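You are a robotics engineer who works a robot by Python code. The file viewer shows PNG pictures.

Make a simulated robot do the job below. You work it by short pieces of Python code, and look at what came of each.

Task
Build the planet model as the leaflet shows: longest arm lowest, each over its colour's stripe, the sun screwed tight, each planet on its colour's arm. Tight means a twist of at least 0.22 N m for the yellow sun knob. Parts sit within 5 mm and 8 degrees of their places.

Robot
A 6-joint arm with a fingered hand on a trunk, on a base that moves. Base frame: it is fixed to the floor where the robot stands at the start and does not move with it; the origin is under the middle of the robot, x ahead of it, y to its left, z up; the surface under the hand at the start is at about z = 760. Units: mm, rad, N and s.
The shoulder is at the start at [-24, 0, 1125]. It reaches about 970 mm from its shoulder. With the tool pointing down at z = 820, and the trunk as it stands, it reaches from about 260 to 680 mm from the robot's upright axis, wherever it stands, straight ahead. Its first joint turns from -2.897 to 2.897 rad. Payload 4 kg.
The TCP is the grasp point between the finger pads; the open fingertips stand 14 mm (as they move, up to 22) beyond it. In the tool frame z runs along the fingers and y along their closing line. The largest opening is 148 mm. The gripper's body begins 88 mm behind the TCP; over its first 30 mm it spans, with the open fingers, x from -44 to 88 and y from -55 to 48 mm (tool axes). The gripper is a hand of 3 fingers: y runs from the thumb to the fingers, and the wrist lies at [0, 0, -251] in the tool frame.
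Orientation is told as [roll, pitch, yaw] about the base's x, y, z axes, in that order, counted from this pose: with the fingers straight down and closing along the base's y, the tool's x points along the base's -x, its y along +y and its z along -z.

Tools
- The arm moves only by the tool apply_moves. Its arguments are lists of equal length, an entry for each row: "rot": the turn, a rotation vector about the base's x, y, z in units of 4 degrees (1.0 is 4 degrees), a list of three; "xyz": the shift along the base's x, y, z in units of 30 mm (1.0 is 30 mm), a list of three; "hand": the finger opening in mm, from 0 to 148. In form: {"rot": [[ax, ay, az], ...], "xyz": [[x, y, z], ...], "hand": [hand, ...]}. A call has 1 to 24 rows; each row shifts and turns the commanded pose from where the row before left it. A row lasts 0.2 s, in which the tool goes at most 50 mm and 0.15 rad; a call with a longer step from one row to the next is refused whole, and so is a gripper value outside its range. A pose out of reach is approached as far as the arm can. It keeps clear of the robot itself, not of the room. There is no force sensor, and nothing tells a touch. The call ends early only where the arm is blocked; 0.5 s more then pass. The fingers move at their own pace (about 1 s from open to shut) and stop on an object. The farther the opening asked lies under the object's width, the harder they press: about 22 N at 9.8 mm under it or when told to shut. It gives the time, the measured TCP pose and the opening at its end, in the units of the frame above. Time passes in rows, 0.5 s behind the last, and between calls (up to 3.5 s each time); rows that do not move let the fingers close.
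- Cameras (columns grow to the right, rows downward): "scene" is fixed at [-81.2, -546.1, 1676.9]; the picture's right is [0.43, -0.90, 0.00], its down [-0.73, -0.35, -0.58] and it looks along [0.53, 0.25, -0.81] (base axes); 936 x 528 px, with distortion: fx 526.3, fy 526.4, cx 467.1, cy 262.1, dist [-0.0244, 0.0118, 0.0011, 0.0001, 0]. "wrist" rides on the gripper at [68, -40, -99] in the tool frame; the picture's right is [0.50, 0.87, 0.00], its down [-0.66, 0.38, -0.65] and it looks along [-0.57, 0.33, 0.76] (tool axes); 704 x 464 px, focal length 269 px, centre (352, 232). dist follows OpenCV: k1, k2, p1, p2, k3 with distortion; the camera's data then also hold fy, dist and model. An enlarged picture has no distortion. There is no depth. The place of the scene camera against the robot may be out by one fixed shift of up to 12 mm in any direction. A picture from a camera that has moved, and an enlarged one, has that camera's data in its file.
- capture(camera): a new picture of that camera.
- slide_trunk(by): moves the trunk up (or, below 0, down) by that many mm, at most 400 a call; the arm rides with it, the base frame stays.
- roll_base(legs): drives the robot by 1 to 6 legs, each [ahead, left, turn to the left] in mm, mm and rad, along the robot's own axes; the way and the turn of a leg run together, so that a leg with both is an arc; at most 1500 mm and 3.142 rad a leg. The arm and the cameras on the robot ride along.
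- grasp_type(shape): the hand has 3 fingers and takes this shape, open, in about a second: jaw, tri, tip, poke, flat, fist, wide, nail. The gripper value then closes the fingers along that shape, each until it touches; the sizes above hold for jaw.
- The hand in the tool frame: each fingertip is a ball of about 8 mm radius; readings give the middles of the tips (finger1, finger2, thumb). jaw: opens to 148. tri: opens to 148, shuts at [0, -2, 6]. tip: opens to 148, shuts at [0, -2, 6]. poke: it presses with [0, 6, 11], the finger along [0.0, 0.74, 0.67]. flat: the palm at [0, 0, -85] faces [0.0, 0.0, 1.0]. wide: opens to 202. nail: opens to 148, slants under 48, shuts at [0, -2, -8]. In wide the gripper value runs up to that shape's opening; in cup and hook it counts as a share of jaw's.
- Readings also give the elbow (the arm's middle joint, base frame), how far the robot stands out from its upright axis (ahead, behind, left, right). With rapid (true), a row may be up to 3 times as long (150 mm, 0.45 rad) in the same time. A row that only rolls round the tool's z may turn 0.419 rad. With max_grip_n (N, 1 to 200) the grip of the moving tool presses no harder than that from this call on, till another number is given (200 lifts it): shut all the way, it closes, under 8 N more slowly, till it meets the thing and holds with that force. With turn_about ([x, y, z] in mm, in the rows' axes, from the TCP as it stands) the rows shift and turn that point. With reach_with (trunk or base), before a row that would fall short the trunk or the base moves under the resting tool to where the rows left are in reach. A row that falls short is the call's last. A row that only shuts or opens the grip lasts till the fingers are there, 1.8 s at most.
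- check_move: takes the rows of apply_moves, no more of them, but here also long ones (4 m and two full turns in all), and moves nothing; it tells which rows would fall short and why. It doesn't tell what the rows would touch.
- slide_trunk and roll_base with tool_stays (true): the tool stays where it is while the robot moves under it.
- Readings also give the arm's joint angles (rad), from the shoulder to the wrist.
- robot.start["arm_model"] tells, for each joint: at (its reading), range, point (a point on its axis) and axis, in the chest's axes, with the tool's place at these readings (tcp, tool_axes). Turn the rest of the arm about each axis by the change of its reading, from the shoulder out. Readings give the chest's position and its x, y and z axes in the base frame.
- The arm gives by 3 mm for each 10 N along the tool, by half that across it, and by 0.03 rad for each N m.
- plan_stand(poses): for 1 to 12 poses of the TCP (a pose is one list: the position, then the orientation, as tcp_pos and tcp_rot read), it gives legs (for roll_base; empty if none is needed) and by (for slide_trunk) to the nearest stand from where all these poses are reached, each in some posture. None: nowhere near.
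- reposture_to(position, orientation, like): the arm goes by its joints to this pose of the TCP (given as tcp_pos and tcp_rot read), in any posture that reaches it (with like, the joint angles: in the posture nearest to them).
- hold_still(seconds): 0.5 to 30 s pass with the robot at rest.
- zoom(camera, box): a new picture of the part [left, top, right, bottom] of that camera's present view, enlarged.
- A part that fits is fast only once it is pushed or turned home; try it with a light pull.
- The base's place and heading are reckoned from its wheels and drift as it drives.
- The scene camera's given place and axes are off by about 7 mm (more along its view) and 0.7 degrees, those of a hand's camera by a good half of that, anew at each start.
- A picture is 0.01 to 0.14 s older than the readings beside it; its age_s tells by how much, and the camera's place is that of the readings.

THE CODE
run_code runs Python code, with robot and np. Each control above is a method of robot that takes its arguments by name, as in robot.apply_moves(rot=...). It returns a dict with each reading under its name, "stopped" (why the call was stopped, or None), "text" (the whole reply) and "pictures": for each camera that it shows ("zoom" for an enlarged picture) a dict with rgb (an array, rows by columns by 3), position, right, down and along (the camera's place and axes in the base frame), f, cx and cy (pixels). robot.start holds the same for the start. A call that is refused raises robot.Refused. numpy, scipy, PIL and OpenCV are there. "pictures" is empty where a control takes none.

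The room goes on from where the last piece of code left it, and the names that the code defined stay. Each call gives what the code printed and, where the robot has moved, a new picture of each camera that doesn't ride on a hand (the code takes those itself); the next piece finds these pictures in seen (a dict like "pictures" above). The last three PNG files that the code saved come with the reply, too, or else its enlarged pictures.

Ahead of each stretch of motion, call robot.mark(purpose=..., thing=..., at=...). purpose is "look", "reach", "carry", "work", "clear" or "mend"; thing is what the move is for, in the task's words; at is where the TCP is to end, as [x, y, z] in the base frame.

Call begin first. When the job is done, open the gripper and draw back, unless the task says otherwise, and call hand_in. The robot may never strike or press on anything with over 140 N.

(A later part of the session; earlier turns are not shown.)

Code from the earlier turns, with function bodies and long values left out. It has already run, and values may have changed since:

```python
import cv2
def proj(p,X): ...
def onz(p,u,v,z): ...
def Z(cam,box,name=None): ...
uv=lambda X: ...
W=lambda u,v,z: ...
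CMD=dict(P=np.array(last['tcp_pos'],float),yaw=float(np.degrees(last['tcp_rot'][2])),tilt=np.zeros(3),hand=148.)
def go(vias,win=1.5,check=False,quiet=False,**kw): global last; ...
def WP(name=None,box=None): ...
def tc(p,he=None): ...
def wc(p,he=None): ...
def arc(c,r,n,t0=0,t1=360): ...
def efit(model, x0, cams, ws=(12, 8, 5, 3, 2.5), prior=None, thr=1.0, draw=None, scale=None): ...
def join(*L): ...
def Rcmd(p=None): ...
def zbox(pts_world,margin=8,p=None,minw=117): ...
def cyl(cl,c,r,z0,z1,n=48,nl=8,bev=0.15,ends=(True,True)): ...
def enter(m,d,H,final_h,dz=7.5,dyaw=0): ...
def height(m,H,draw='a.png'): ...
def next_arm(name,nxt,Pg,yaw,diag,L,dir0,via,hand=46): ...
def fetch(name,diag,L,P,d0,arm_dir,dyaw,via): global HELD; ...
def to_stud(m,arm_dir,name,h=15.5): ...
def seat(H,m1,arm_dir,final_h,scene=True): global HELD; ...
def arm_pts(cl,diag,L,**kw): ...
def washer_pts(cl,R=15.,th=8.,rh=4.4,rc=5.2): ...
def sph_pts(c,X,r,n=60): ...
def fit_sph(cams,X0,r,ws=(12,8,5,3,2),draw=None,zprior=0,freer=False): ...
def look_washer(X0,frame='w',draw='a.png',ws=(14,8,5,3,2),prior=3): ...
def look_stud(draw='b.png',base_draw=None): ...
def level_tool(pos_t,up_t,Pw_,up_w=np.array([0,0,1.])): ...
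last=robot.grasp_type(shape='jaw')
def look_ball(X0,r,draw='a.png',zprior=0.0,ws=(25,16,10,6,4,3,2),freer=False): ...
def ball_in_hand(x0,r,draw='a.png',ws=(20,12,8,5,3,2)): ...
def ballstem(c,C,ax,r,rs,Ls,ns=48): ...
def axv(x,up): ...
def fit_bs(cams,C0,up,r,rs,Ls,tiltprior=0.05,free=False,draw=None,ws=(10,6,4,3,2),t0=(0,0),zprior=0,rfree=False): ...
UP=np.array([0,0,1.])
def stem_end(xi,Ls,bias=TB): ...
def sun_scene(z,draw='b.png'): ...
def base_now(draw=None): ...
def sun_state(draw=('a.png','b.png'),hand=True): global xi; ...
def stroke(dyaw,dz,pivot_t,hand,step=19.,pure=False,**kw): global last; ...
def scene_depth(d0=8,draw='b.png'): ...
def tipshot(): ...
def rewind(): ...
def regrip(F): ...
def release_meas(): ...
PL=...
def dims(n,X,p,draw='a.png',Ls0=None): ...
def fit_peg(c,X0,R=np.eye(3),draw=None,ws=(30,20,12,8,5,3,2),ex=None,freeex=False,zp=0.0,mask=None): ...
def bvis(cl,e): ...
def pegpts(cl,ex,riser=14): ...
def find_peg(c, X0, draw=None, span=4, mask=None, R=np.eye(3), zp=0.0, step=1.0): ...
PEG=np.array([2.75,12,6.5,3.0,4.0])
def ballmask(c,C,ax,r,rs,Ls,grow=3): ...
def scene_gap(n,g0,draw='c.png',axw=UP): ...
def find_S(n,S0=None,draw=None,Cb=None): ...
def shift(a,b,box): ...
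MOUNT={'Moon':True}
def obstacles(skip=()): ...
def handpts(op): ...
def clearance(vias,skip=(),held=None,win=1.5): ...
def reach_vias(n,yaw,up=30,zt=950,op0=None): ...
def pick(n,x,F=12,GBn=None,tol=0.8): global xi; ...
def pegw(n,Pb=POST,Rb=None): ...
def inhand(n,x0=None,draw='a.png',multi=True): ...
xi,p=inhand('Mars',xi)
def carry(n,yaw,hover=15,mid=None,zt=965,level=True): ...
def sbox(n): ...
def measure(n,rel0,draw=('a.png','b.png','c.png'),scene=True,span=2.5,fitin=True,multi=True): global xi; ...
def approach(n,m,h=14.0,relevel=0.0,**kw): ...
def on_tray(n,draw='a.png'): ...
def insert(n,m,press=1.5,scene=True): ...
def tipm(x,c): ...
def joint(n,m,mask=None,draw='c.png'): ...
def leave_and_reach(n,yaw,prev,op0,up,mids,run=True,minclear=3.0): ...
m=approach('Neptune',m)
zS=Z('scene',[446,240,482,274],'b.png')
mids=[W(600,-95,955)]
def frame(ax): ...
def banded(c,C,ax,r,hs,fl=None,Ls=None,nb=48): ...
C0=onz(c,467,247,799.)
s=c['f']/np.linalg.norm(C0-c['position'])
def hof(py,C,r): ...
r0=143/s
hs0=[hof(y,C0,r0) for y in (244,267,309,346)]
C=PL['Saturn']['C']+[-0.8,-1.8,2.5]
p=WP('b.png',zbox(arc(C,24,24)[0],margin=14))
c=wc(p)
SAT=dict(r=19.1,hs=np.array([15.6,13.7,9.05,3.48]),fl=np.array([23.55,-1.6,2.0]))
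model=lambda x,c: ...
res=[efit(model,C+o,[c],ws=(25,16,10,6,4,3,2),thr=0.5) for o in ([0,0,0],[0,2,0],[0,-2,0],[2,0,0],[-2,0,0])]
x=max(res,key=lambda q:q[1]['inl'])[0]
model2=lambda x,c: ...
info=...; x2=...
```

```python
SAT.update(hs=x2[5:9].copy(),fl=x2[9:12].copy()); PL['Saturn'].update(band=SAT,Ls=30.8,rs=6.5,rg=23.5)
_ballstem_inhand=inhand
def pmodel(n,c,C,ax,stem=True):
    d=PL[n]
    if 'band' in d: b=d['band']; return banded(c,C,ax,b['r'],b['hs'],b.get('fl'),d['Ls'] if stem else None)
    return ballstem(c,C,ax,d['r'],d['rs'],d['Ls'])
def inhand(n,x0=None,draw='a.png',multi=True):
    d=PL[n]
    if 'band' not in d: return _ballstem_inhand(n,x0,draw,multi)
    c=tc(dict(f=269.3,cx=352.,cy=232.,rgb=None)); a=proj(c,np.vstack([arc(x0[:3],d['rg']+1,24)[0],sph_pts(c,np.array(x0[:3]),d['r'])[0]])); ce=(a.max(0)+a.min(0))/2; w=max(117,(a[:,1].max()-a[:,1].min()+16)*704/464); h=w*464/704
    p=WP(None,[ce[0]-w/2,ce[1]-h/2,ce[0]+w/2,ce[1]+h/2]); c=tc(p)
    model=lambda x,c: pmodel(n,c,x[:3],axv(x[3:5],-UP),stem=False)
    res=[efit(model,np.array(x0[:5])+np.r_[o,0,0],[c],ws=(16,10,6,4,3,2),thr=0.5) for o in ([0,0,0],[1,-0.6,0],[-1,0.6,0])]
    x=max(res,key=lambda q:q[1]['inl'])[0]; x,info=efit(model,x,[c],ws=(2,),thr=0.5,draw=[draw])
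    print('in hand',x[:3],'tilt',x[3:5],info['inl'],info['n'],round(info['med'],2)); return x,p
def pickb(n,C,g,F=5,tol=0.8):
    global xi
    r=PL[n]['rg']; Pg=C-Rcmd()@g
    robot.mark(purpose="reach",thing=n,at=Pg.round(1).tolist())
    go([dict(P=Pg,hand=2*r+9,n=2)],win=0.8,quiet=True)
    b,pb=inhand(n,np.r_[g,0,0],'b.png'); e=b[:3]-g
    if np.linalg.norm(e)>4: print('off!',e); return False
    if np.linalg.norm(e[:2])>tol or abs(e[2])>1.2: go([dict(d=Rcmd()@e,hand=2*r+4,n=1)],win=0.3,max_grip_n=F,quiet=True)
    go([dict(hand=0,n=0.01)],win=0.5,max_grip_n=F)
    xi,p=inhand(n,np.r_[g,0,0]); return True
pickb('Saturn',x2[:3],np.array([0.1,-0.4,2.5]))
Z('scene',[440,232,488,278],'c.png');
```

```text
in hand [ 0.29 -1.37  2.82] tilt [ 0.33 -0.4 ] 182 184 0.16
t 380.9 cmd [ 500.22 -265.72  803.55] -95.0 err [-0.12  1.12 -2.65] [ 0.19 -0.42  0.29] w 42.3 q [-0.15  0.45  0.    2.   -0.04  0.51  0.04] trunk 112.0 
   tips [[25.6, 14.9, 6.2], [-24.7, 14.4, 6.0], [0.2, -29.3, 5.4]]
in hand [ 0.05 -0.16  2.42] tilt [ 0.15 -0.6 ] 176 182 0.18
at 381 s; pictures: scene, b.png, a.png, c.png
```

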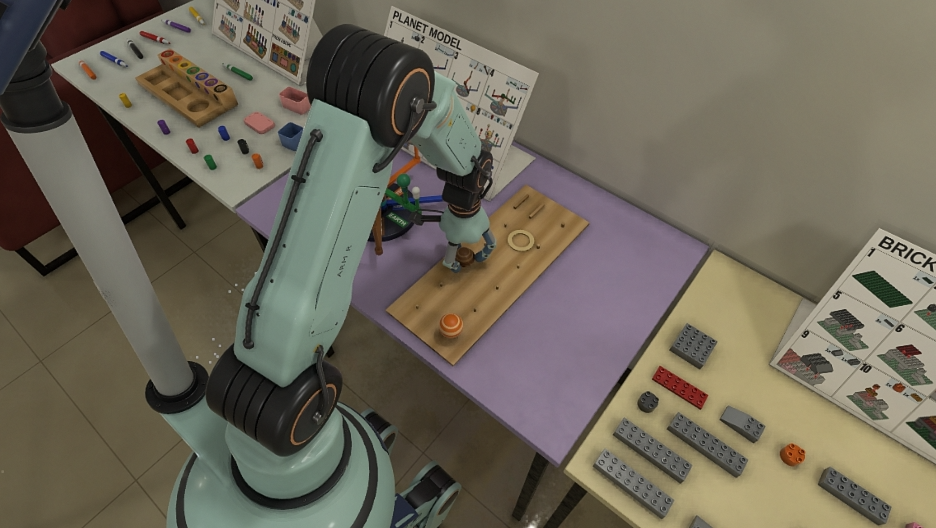

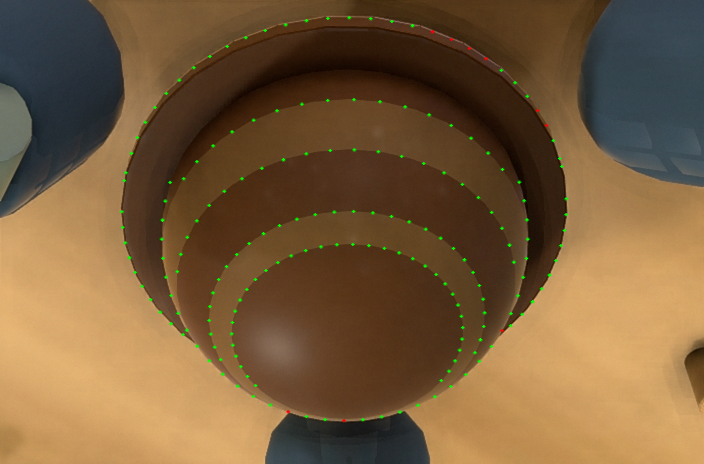

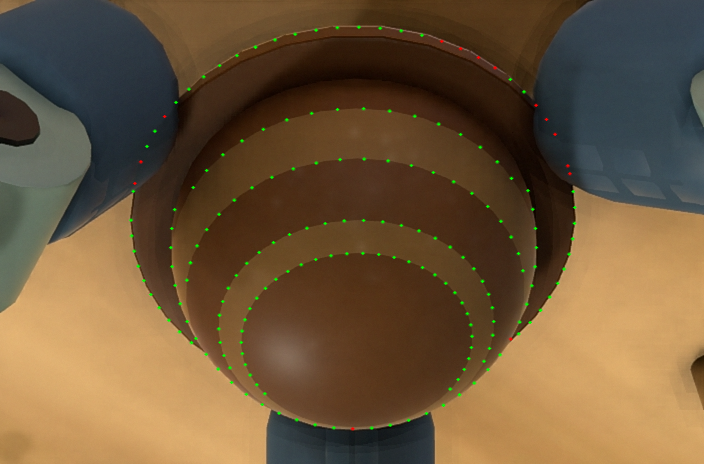

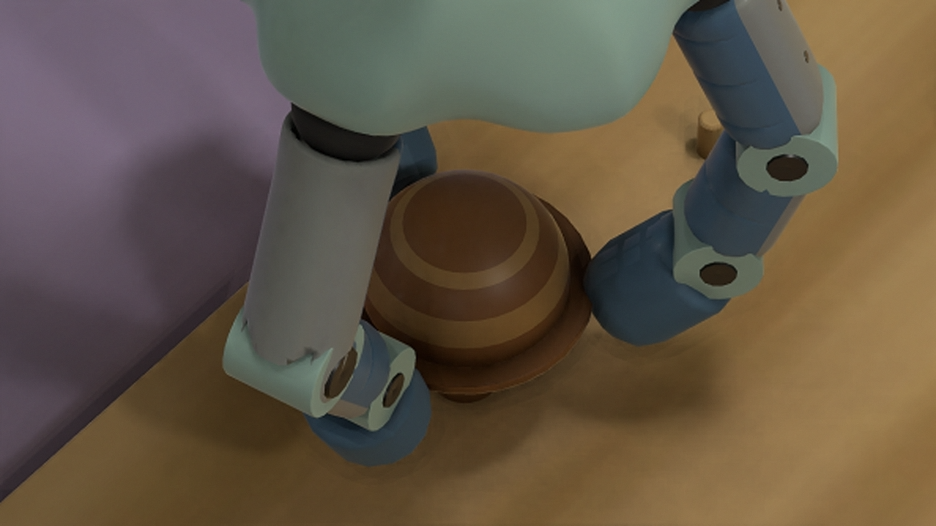

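```python
def pmask(n,c,C,ax):
    d=PL[n]; m=ballmask(c,C,ax,d['r'],d['rs'],d['Ls']).astype(np.uint8)
    if 'band' in d and d['band'].get('fl') is not None:
        f=d['band']['fl']; R=frame(ax); P=np.vstack([arc([0,0,z],f[0]+0.4,48)[0] for z in (f[1],f[1]-f[2])])@R.T+C
        cv2.fillConvexPoly(m,cv2.convexHull(proj(c,P).astype(np.int32)),1)
    return m>0
def measure(n,rel0,draw=('a.png','b.png','c.png'),scene=True,span=2.5,fitin=True,multi=True):
    global xi
    d=PL[n]
    if fitin: xi,p=inhand(n,xi,draw[0],multi=multi)
    e_t,a_t=stem_end(xi,d['Ls'],bias=np.zeros(2)); E=CMD['P']+Rcmd()@e_t; axw=Rcmd()@a_t; Cb=E+axw*d['Ls']
    X0=E-rel0; pp=WP(None,zbox([X0,X0+[0,0,14],X0-[0,0,14]],margin=15)); c=wc(pp)
    xp,info=find_peg(c,X0,draw[1],span=span,mask=pmask(n,c,Cb,axw),zp=0.0)
    relw=E-xp[:3]; rw=xp[:3]-c['position']; rw/=np.linalg.norm(rw)
    print('wrist only rel',relw,info['inl'],info['n'],'collar',xp[:3],'axis deg',np.degrees(axw[:2]))
    out=dict(relw=relw,rw=rw,axw=axw,e_t=e_t,a_t=a_t,E=E,pp=pp,xp=xp[:3])
    out['rel']=out['relz']=relw-rw*(relw[2]-rel0[2])/rw[2]; print('  with the expected height',out['relz'])
    if scene:
        d.setdefault('box',(np.array(sbox(n))+[-4,-8,4,0]).tolist()); c=dict(Z('scene',d['box'])); r0=out['relz']; first='S' not in d
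        S0=np.r_[pegw(n)[:2]+[-5.3,-3],905.] if first else d['S']
        xs,i0=find_peg(c,S0,None,zp=100,span=7 if first else 2,mask=None if first else pmask(n,c,S0+r0+axw*d['Ls'],axw)); S=d['S']=xs[:3].copy()
        def model(x,c): return pmodel(n,c,S+np.r_[x[:2],r0[2]]+axw*d['Ls'],axw)
        cands=[efit(model,r0[:2]+o,[c],ws=(12,8,5,3,2)) for o in ([(0,0),(2.5,2),(-2.5,-2)] if first else [(0,0)])]
        xr=max(cands,key=lambda q:q[1]['inl'])[0]
        def both(x,c):
            P,T,v=pegpts(c['position']-S,PEG); return join(model(x,c),(P+S,T,v))
        xr,info=efit(model,xr,[c],ws=(3,2)); efit(both,xr,[c],ws=(2,),draw=[draw[2]],prior=lambda x:(x-xr)*1e3); rs0=np.r_[xr,r0[2]]
        rs_=S+rs0-c['position']; rs_/=np.linalg.norm(rs_)
        t=np.linalg.lstsq(np.c_[-rw,-rs_],rs0-relw,rcond=None)[0]; a=relw-rw*t[0]; b=rs0+rs_*t[1]
        out['rel']=0.6*a+0.4*b; out['zs']=c; print('  scene peg',S,i0['inl'],i0['n'],'ball',info['inl'],info['n'],'| joint',a,b,'t',t)
    return out
def scene_gap(n,g0,draw='c.png',axw=UP):
    d=PL[n]; c=dict(Z('scene',d['box'])); S=d['S']; az=(S-c['position'])*[1,1,0]; az/=np.linalg.norm(az); sd=np.cross(UP,az)
    def model(x,c): return pmodel(n,c,S+UP*x[0]+sd*x[1]+axw*d['Ls'],axw)
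    x,info=efit(model,[g0,0],[c],ws=(12,8,5,3,2),draw=[draw]); print('scene gap',x.round(2),info['inl'],info['n']); return x[0]
mid=[dict(P=W(505,-95,945),yaw=-100),dict(P=W(450,-15,975),yaw=-107)]
vias,Ph=carry('Saturn',-109,hover=15,mid=mid); PL['Saturn']['r']=23.5; clearance(vias,skip=('Saturn',),held='Saturn'); PL['Saturn']['r']=19; go(vias,check=True); print(Ph,vias[-2])
robot.mark(purpose="carry",thing="Saturn",at=(Ph-[0,0,27]).round(1).tolist())
go(vias,max_grip_n=8)
m=measure('Saturn',np.array([0,0,26.]),span=7)
```

```text
10 rows; nearest [((np.float64(39.4), 4), 'Moon'), ((np.float64(47.2), 0), 'Moon riser'), ((np.float64(53.8), 6), 'Earth'), ((np.float64(73.7), 6), 'Earth riser'), ((np.float64(75.7), 9), 'Mercury')]
10 rows: every row is in reach
fingertips at the last pose, as now bent (base frame): [[449.0, -88.0, 950.0], [433.0, -136.0, 949.0], [399.0, -98.0, 949.0]]
[ 425.45 -107.97  957.02] {'P': array([ 425.45, -107.97,  964.02]), 'yaw': -109, 'tilt': array([ 0.51, -0.34,  0.  ])}
t 383.3 cmd [ 425.45 -107.97  957.02] -109.0 err [ 0.05 -0.13 -2.32] [ 0.12 -0.48  0.59] w 42.2 q [-0.58  0.06  0.    2.1  -0.13  0.82  0.75] trunk 112.0 
   tips [[25.6, 14.9, 6.2], [-25.2, 14.2, 6.3], [0.2, -29.3, 5.4]]
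in hand [-0.02 -0.04  2.23] tilt [ 0.01 -0.6 ] 175 184 0.19
wrist only rel [ 0.96  1.47 24.69] 62 67 collar [ 424.54 -109.45  899.3 ] axis deg [-0.14  0.05]
  with the expected height [ 0.81  2.12 26.  ]
  scene peg [ 422.7  -110.45  905.  ] 118 133 ball 160 213 | joint [ 0.88  1.8  25.36] [ 1.29  1.59 25.51] t [0.75 0.66]
at 383 s; pictures: scene, a.png, b.png, c.png
```

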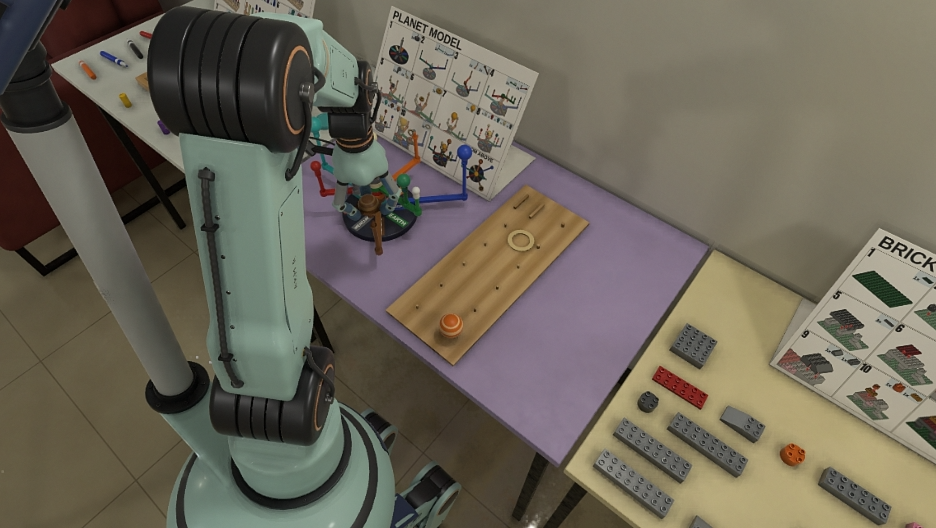

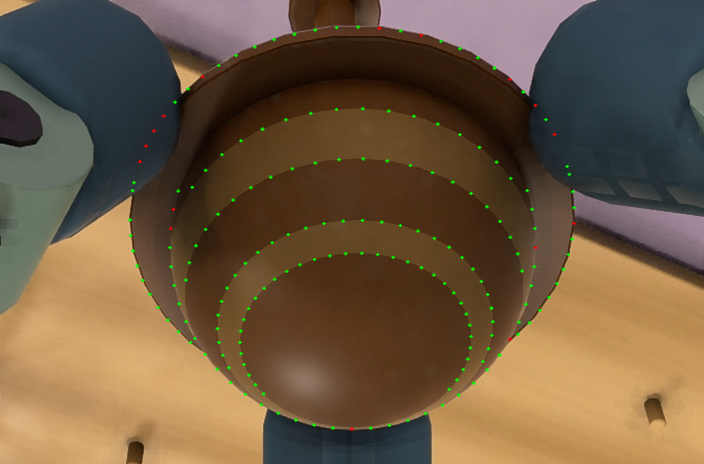

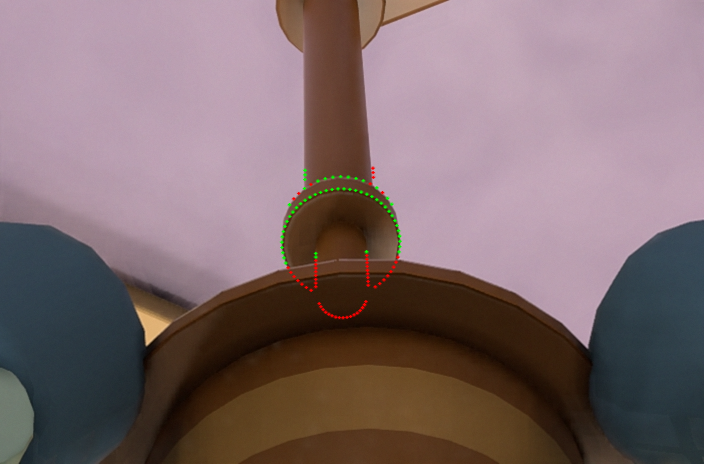

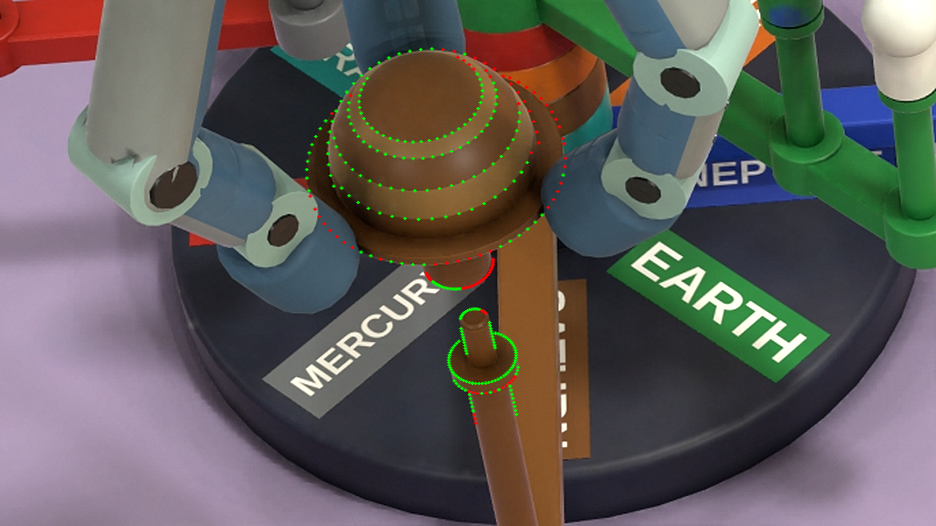

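```python
m=approach('Saturn',m); print(m['rel'])
a=proj(seen['scene'],PL['Saturn']['S']+[0,0,10])[0]; Z('scene',[a[0]-15,a[1]-9,a[0]+15,a[1]+9],'a.png');
```

```text
in hand [ 0.03 -0.05  2.21] tilt [ 0.   -0.55] 174 181 0.18
wrist only rel [-0.68  1.58 16.45] 47 54 collar [ 425.14 -111.21  896.15] axis deg [-0.16  0.  ]
  with the expected height [-0.36  0.3  14.  ]
  scene peg [ 422.66 -110.43  905.  ] 95 107 ball 188 227 | joint [-0.41  0.51 14.4 ] [-0.16  0.38 14.5 ] t [-2.33 -0.67]
[-0.31  0.46 14.44]
at 384 s; pictures: scene, b.png, c.png, a.png
```

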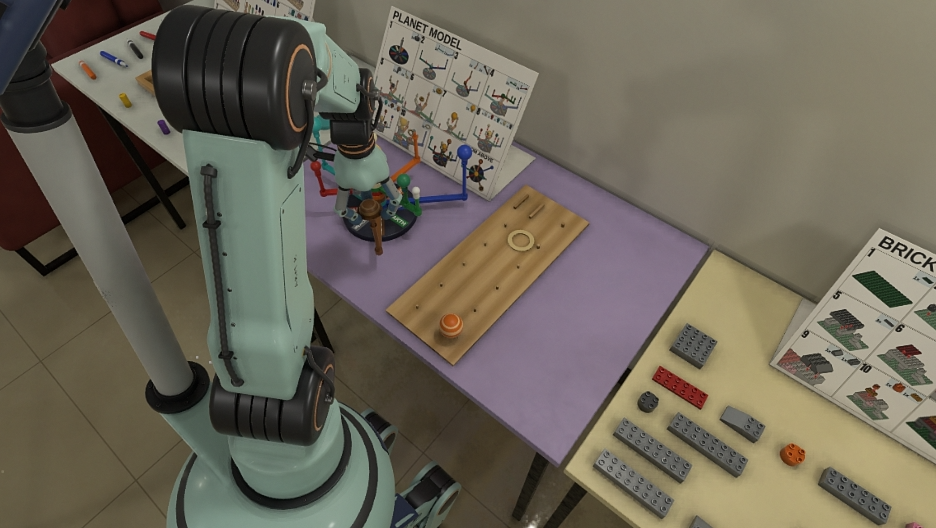

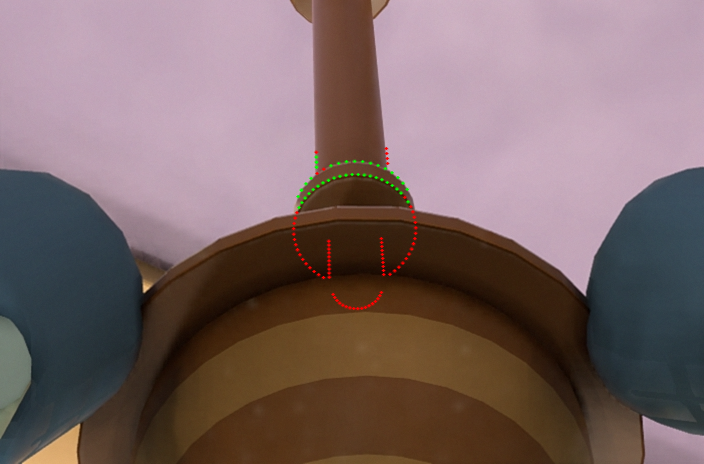

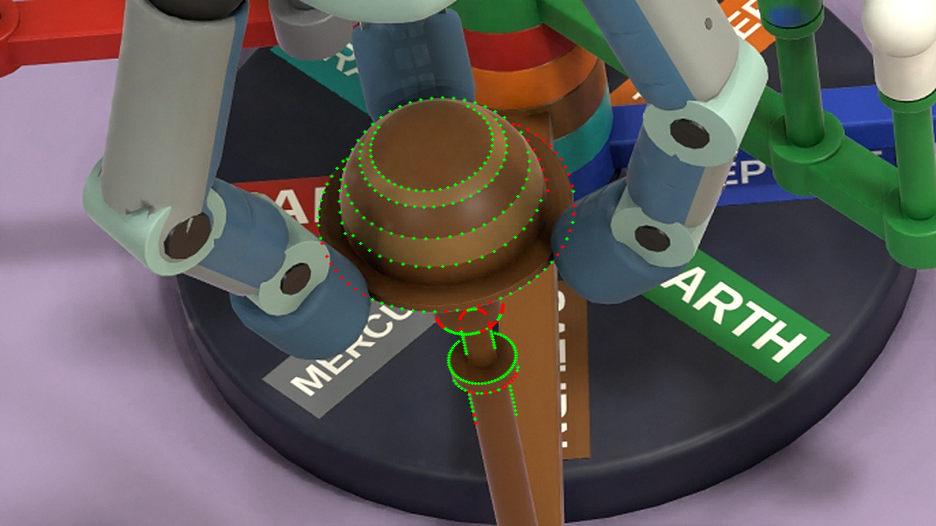

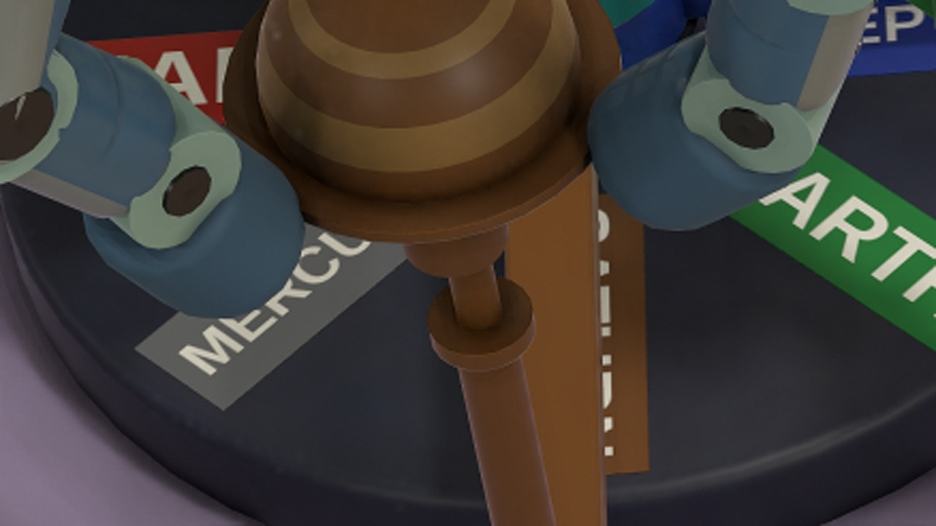

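```python
m['rel']=m['rel']+[-0.17,0.2,0]
insert('Saturn',m,press=1.0)
Z('scene',[a[0]-15,a[1]-9,a[0]+15,a[1]+9],'a.png')
zJ=Z('scene',[433,308,469,342],'b.png')
```

```text
t 385.6 cmd [ 424.88 -110.35  930.16] -109.0 err [ 1.22  1.55 -1.76] [ 0.13 -0.43  0.53] w 42.3 q [-0.57  0.1   0.    2.13 -0.13  0.74  0.75] trunk 112.0 
   tips [[25.1, 14.2, 6.2], [-25.2, 14.2, 6.3], [0.2, -29.3, 5.4]]
in hand [ 0.04 -0.22  2.06] tilt [ 0.05 -0.65] 174 181 0.19
scene gap [-0.65 -0.05] 198 227
at 386 s; pictures: scene, c.png, a.png, b.png
```

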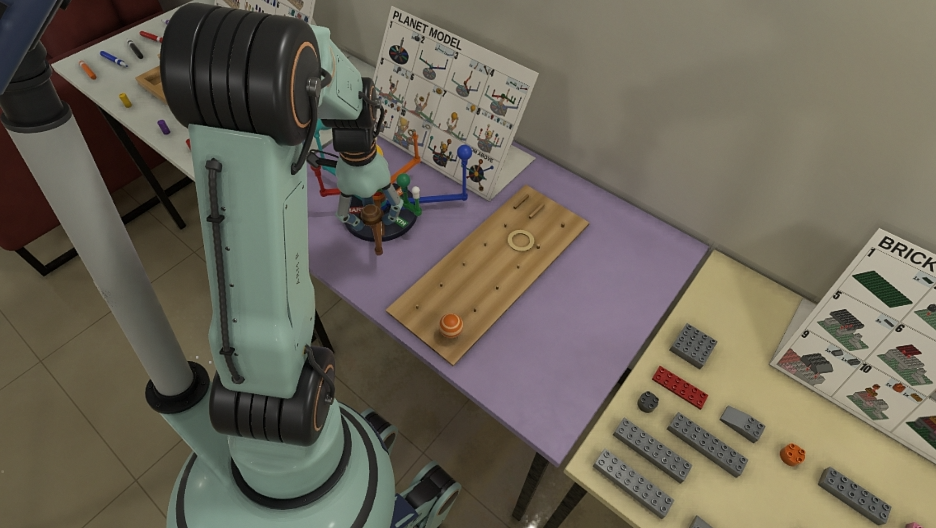

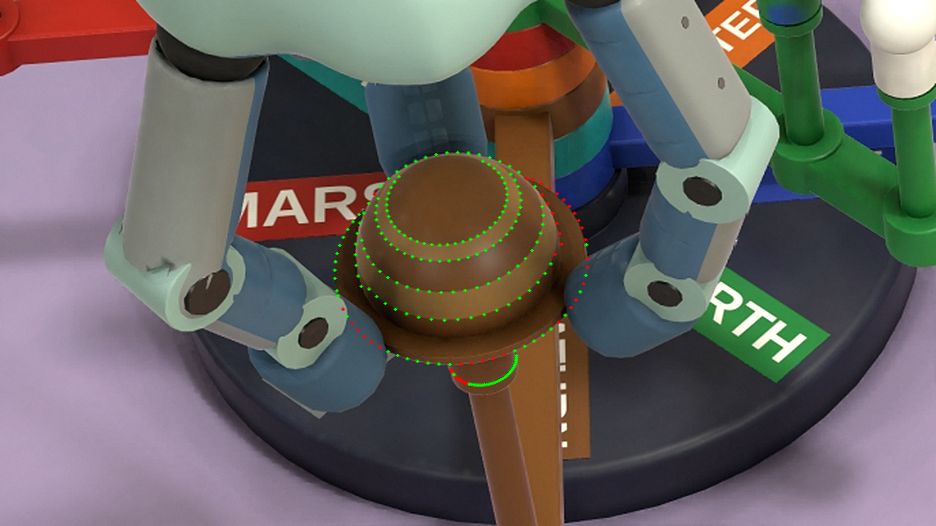

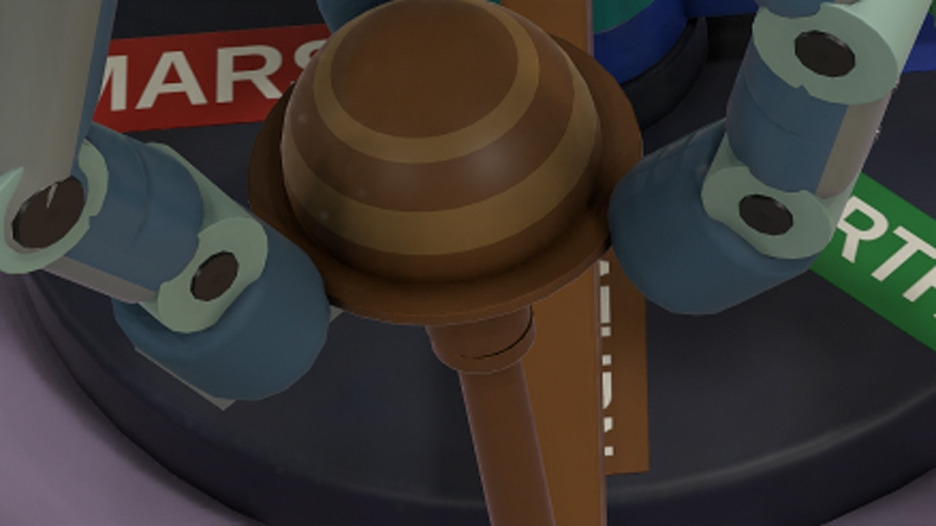

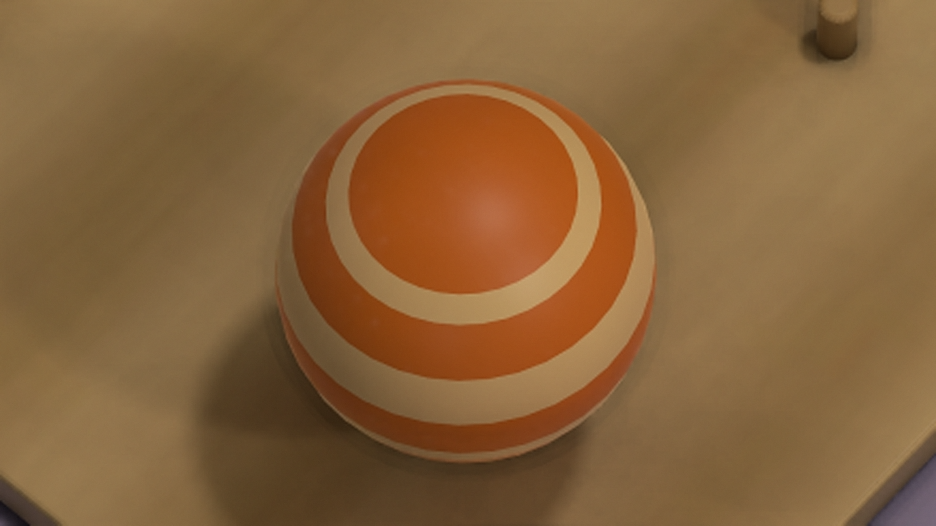

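```python
MOUNT['Saturn']=True
mids=[W(420,-140,945)]
leave_and_reach('Jupiter',-115,'Saturn',62,46,mids)
C=PL['Jupiter']['C']+[0,-1.5,2.5]
X,p=look_ball(C,23,None,ws=(30,20,12,8,5,3,2)); c=wc(p)
JUP=dict(r=23.1,hs=np.r_[SAT['hs'],-3.3]*23.1/19.1)
model2=lambda x,c: banded(c,x[:3],axv(x[3:5],UP),23.1,x[5:10])
x2,info=efit(model2,np.r_[X,0,0,JUP['hs']],[c],ws=(10,6,4,3,2),thr=0.5,draw=['a.png'],prior=lambda x:np.r_[x[3:5]*0.5]); print(x2,info, 'centre over tray',x2[2]+last['tcp_pos'][2]-CMD['P'][2]-769.2)
```

```text
11 rows; nearest [((np.float64(4.6), 0), 'Saturn'), ((np.float64(29.9), 0), 'Saturn riser'), ((np.float64(58.2), 0), 'Earth'), ((np.float64(58.7), 0), 'Mercury'), ((np.float64(64.1), 0), 'sun')]
t 389.3 cmd [ 341.76 -314.67  826.1 ] -115.0 err [ 0.44  1.97 -2.2 ] [ 0.32 -0.27  0.41] w 63.3 q [0.05 0.17 0.   2.48 0.05 0.31 0.11] trunk 112.0 
   tips [[34.7, 19.8, 5.8], [-34.9, 20.5, 5.7], [0.0, -39.0, 5.9]]
ball [ 341.31 -316.65  805.46   23.  ] [ 409.66 -221.23  805.46] 49 57 med 0.37
[ 341.35 -316.99  804.98   -0.35    0.32   18.59   16.14   10.21    3.13   -3.99] {'n': 158, 'inl': 151, 'med': 0.17751631943899127, 'sd': array([nan, nan, nan, nan, nan, nan, nan, nan, nan, nan])} centre over tray 33.57678844710938
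at 389 s; pictures: scene, a.png
```

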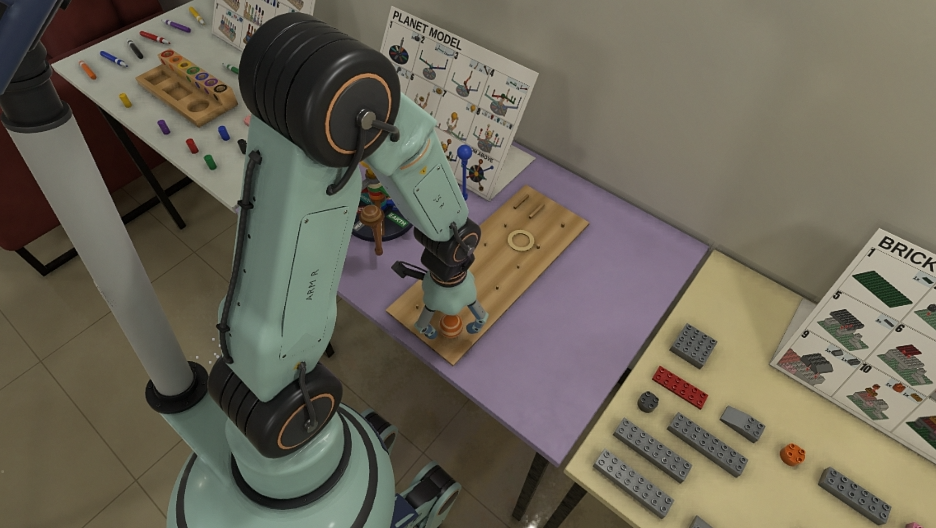

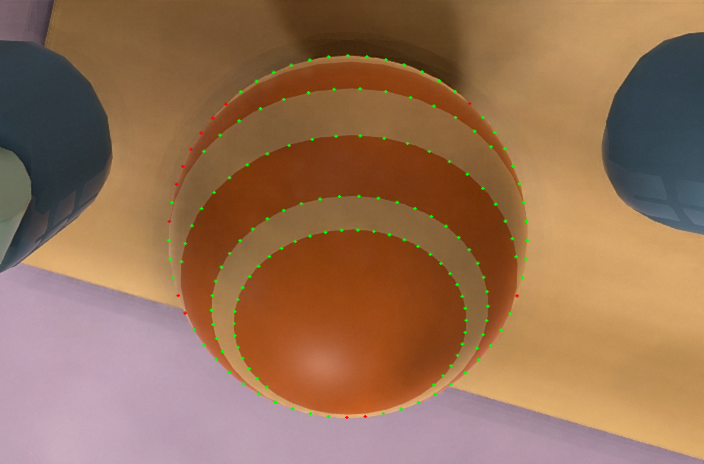

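```python
JUP['hs']=x2[5:9].copy(); PL['Jupiter'].update(band=JUP,Ls=34.9,rs=6.5,rg=23)
pickb('Jupiter',x2[:3],np.array([0.1,-0.4,5.2]))
mid=[dict(P=W(480,-140,945),yaw=-116),dict(P=W(590,-20,1000),yaw=-117),dict(P=W(665,100,995),yaw=-117)]
vias,Ph=carry('Jupiter',-117,hover=15,mid=mid); clearance(vias,skip=('Jupiter',),held='Jupiter'); go(vias,check=True); print(Ph,vias[-2])
```

```text
in hand [ 0.42 -0.8   5.5 ] tilt [ 0.11 -0.42] 140 154 0.19
t 391.5 cmd [ 341.67 -317.25  810.18] -115.0 err [ 1.03  2.35 -2.38] [ 0.32 -0.27  0.41] w 39.0 q [0.05 0.23 0.   2.48 0.07 0.26 0.09] trunk 112.0 
   tips [[24.4, 14.0, 5.9], [-23.7, 14.4, 5.8], [-0.4, -27.7, 5.7]]
in hand [0.23 0.07 4.89] tilt [ 0.85 -0.07] 133 147 0.18
16 rows; nearest [((np.float64(40.5), 9), 'Moon'), ((np.float64(49.6), 10), 'Earth'), ((np.float64(51.0), 9), 'Moon riser'), ((np.float64(53.5), 15), 'Venus'), ((np.float64(60.7), 11), 'Neptune')]
16 rows: every row is in reach
fingertips at the last pose, as now bent (base frame): [[707.0, -40.0, 957.0], [685.0, -84.0, 956.0], [659.0, -44.0, 956.0]]
[682.53 -56.73 963.59] {'P': array([682.53, -56.73, 970.59]), 'yaw': -117, 'tilt': array([-0.33, -0.79,  0.  ])}
at 392 s; pictures: scene, b.png, a.png
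```

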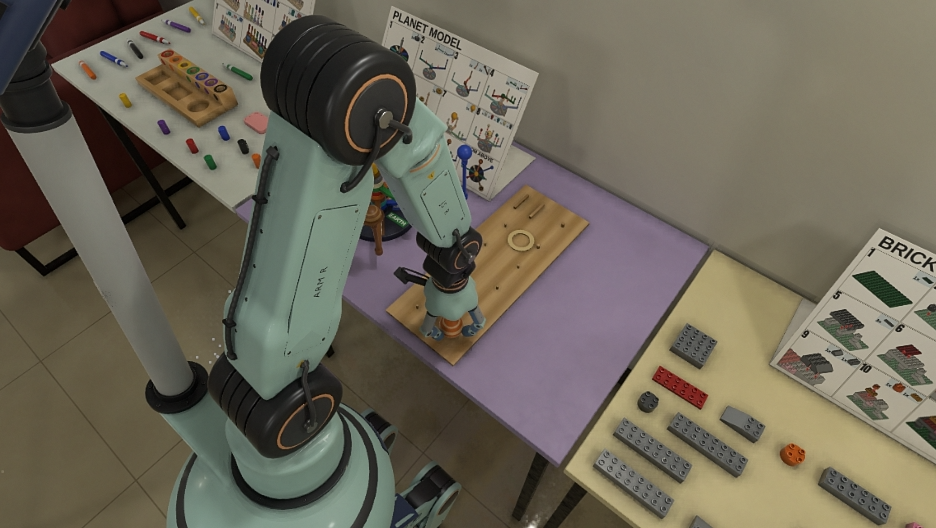

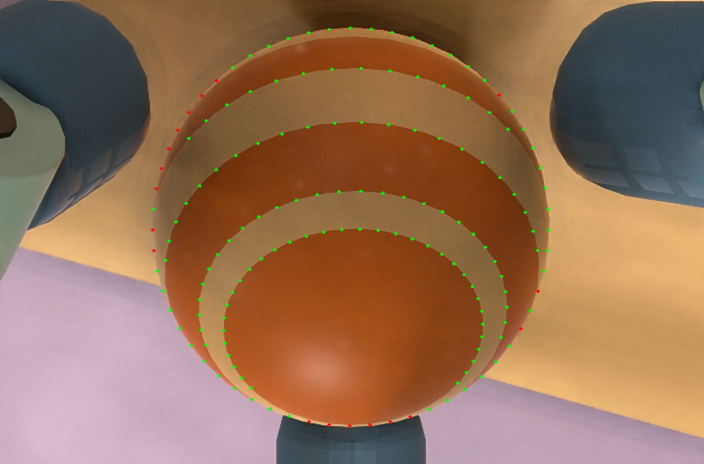

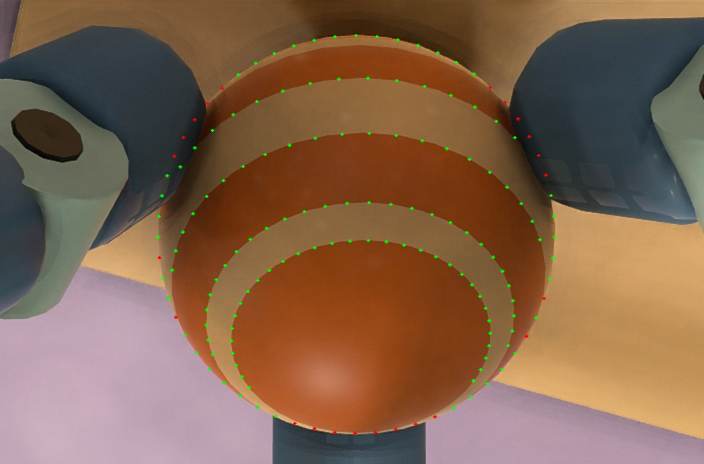

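```python
robot.mark(purpose="carry",thing="Jupiter",at=(Ph-[0,0,27]).round(1).tolist())
go(vias,max_grip_n=9)
PL['Jupiter']['box']=(np.array(sbox('Jupiter'))+[-6,-14,6,-4]).tolist()
m=measure('Jupiter',np.array([0,0,26.]),span=7)
```

```text
t 395.3 cmd [682.53 -56.73 963.59] -117.0 err [ 0.97  1.63 -1.09] [ 0.04 -0.03  0.35] w 40.3 q [-0.53  0.73  0.    0.93 -0.1   1.31  0.78] trunk 112.0 
   tips [[24.0, 14.8, 6.1], [-23.7, 14.4, 5.8], [0.0, -26.3, 5.7]]
in hand [0.22 0.78 4.12] tilt [ 1.39 -0.23] 137 142 0.2
wrist only rel [ 1.15  0.61 25.72] 92 99 collar [681.9  -57.46 898.86] axis deg [ 0.56 -0.1 ]
  with the expected height [ 1.14  0.74 26.  ]
  scene peg [677.32 -61.45 905.  ] 119 134 ball 120 152 | joint [ 1.11  1.01 26.53] [ 1.84  0.39 26.87] t [ 0.9  -1.37]
at 395 s; pictures: scene, a.png, b.png, c.png
```

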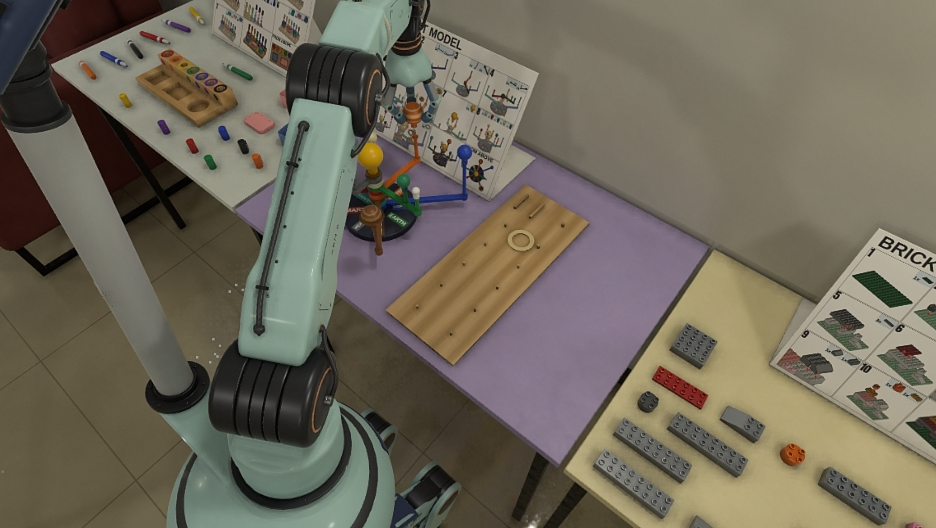

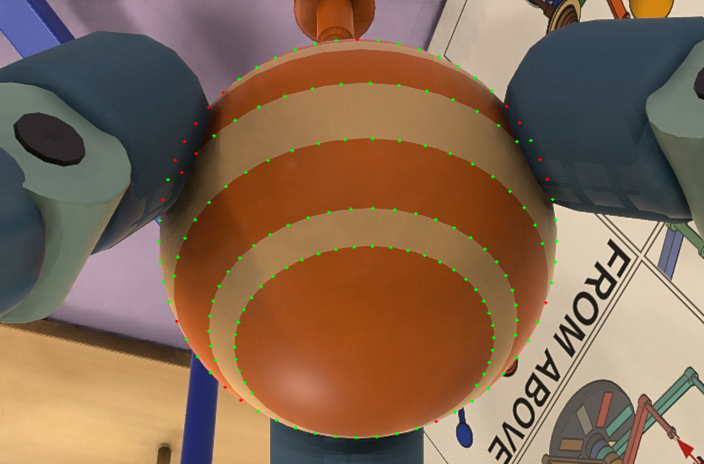

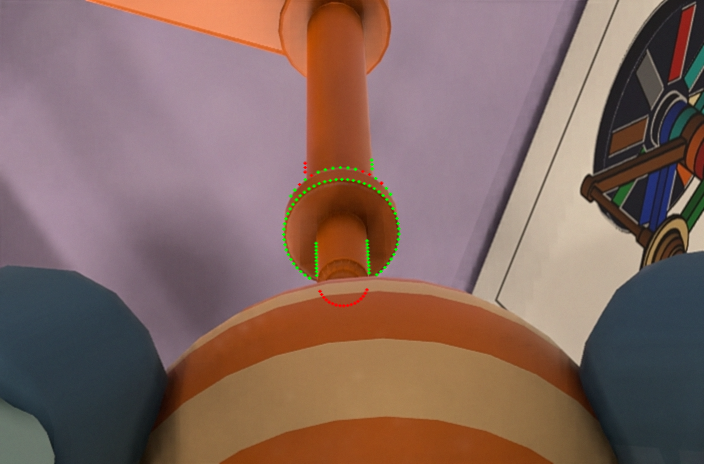

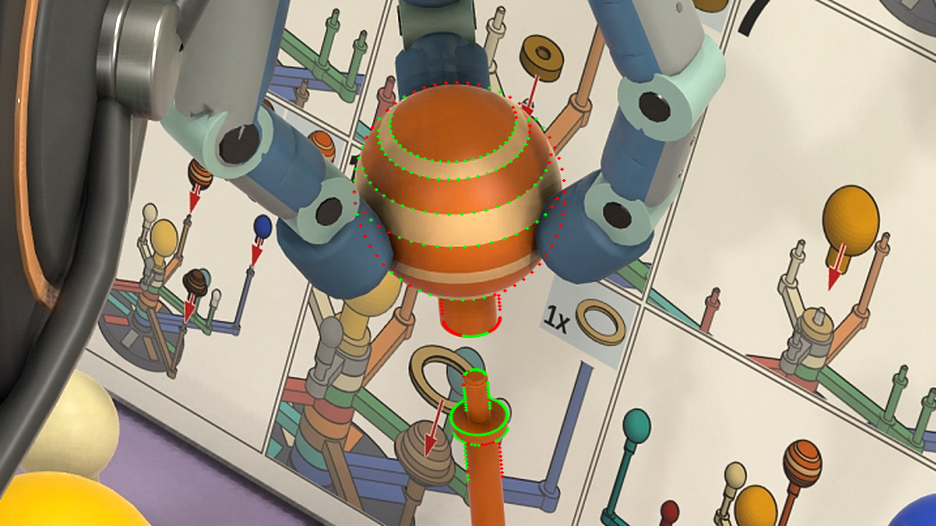

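```python
m['rel']=np.array([1.25,0.85,26.55])
m=approach('Jupiter',m,relevel=0.5); print(m['rel'])
def stem_only(n,m,draw='c.png'):
    d=PL[n]; c=m['zs']; S=d['S']; r0=m['rel']; axw=m['axw']
    def model(x,c):
        P,T,v=ballstem(c,S+np.r_[x[:2],r0[2]]+axw*d['Ls'],axw,d['r'],d['rs'],d['Ls']); return P[60:],T[60:],v[60:]
    xr,info=efit(model,r0[:2],[c],ws=(5,3,2),draw=[draw],thr=0.5); rs0=np.r_[xr,r0[2]]; rs_=S+rs0-c['position']; rs_/=np.linalg.norm(rs_)
    t=np.linalg.lstsq(np.c_[-m['rw'],-rs_],rs0-m['relw'],rcond=None)[0]; a=m['relw']-m['rw']*t[0]; b=rs0+rs_*t[1]; m['rel']=0.5*a+0.5*b
    print('stem only: joint',a,b,t,info['inl'],info['n'])
stem_only('Jupiter',m)
```

```text
in hand [0.23 0.75 4.11] tilt [ 1.45 -0.2 ] 139 144 0.21
wrist only rel [ 0.16 -0.   14.31] 59 63 collar [681.58 -57.64 897.73] axis deg [ 0.32 -0.1 ]
  with the expected height [ 0.18 -0.17 14.  ]
  scene peg [677.35 -61.43 905.  ] 98 110 ball 137 184 | joint [ 0.17 -0.06 14.2 ] [ 0.31 -0.18 14.27] t [-0.12 -0.42]
[ 0.23 -0.11 14.23]
stem only: joint [ 0.16 -0.   14.32] [ 0.23 -0.06 14.35] [ 0.   -0.19] 47 51
at 396 s; pictures: scene, a.png, b.png, c.png
```

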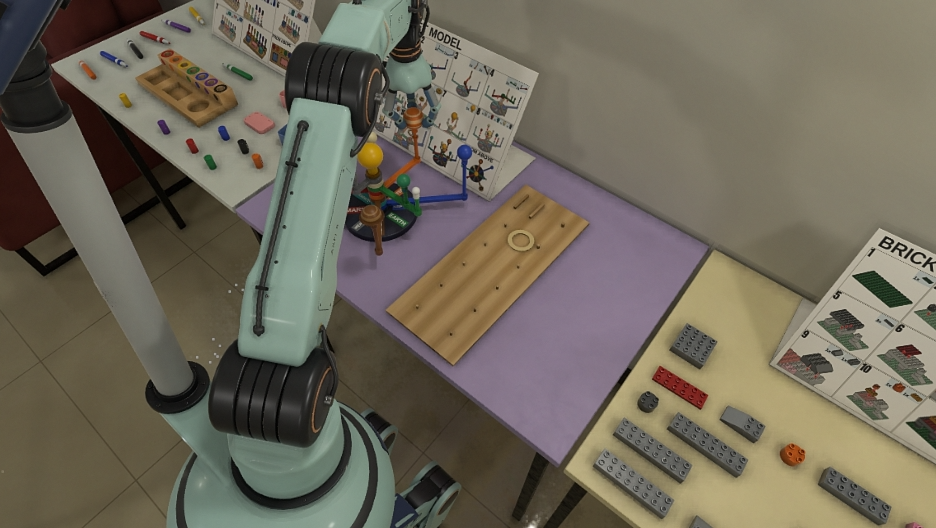

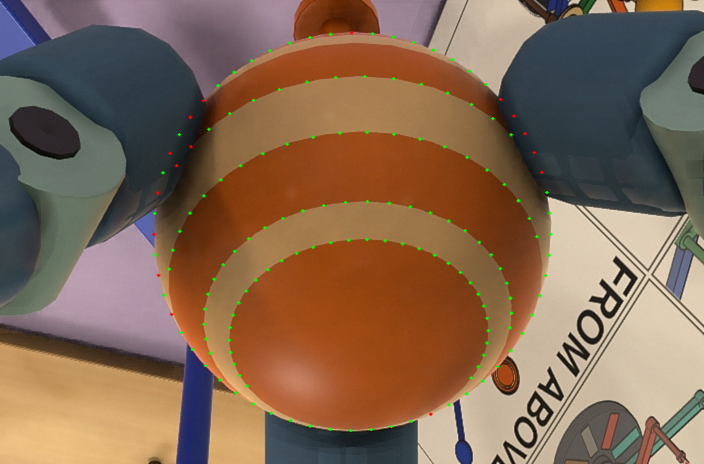

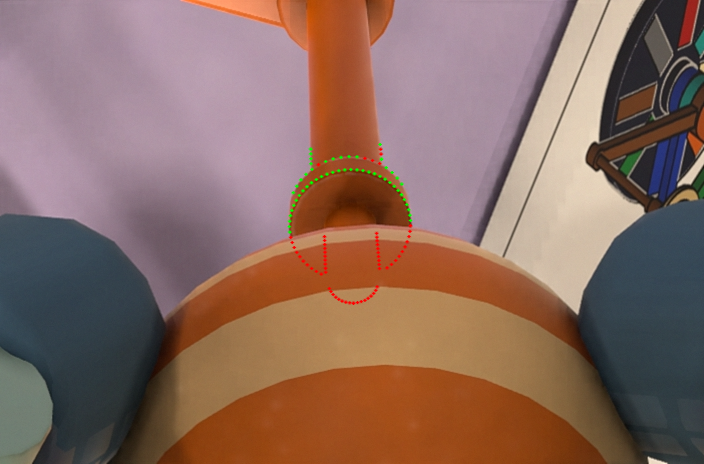

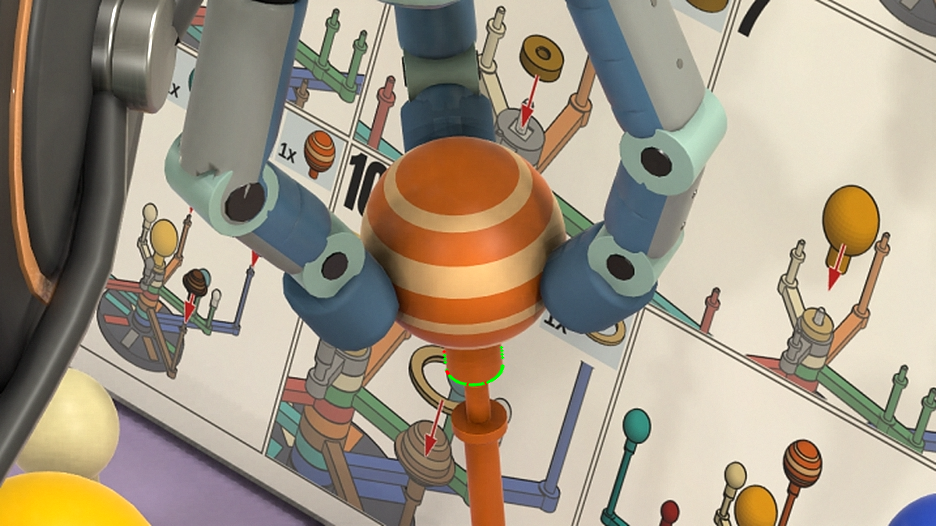

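```python
insert('Jupiter',m,press=1.2)
MOUNT['Jupiter']=True
zR=Z('scene',[500,226,545,256],'b.png'); c=dict(zR)
def ringpts(cl,ro,ri,th,n=72):
    # origin: centre of the top face
    a=arc([0,0,0],ro,n); b=arc([0,0,0],ri,n); lo=arc([0,0,-th],ro,n); li=arc([0,0,-th],ri,n)
    sd=lambda P,r:((cl-P)*(P*[1,1,0]/r)).sum(1)/np.linalg.norm(cl)
    return join((a[0],a[1],np.ones(n,bool)),(b[0],b[1],np.ones(n,bool)),(lo[0],lo[1],sd(lo[0],ro)>0.3),(li[0],li[1],sd(li[0],ri)<-0.3))
X0=onz(c,*proj(c,onz(seen['scene'],521,240,772.))[0],772.)
model=lambda x,c:(lambda r:(r[0]+np.r_[x[:2],772.],r[1],r[2]))(ringpts(c['position']-np.r_[x[:2],772.],*x[2:5]))
x,info=efit(model,np.r_[X0[:2],29.5,19.8,3.5],[c],ws=(10,6,4,3,2),draw=['a.png'],thr=0.5); print(x,info,uv(np.r_[x[:2],772]))
```

```text
t 397.5 cmd [680.89 -57.51 935.5 ] -117.0 err [ 1.11  0.71 -0.6 ] [-0.05 -0.52  0.34] w 40.3 q [-0.53  0.73  0.    1.   -0.11  1.22  0.79] trunk 112.0 
   tips [[24.0, 14.8, 6.1], [-24.0, 14.5, 5.1], [0.0, -26.3, 5.7]]
in hand [0.26 0.75 3.89] tilt [ 1.55 -0.15] 141 143 0.21
scene gap [-0.12 -0.95] 133 168
[ 610.4  -348.96   29.12   19.54    3.98] {'n': 170, 'inl': 136, 'med': 0.4483310973962702, 'sd': array([0.02, 0.02, 0.02, 0.02, 0.05])} [ 678.27 -185.21  772.  ]
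at 398 s; pictures: scene, c.png, b.png, a.png
```

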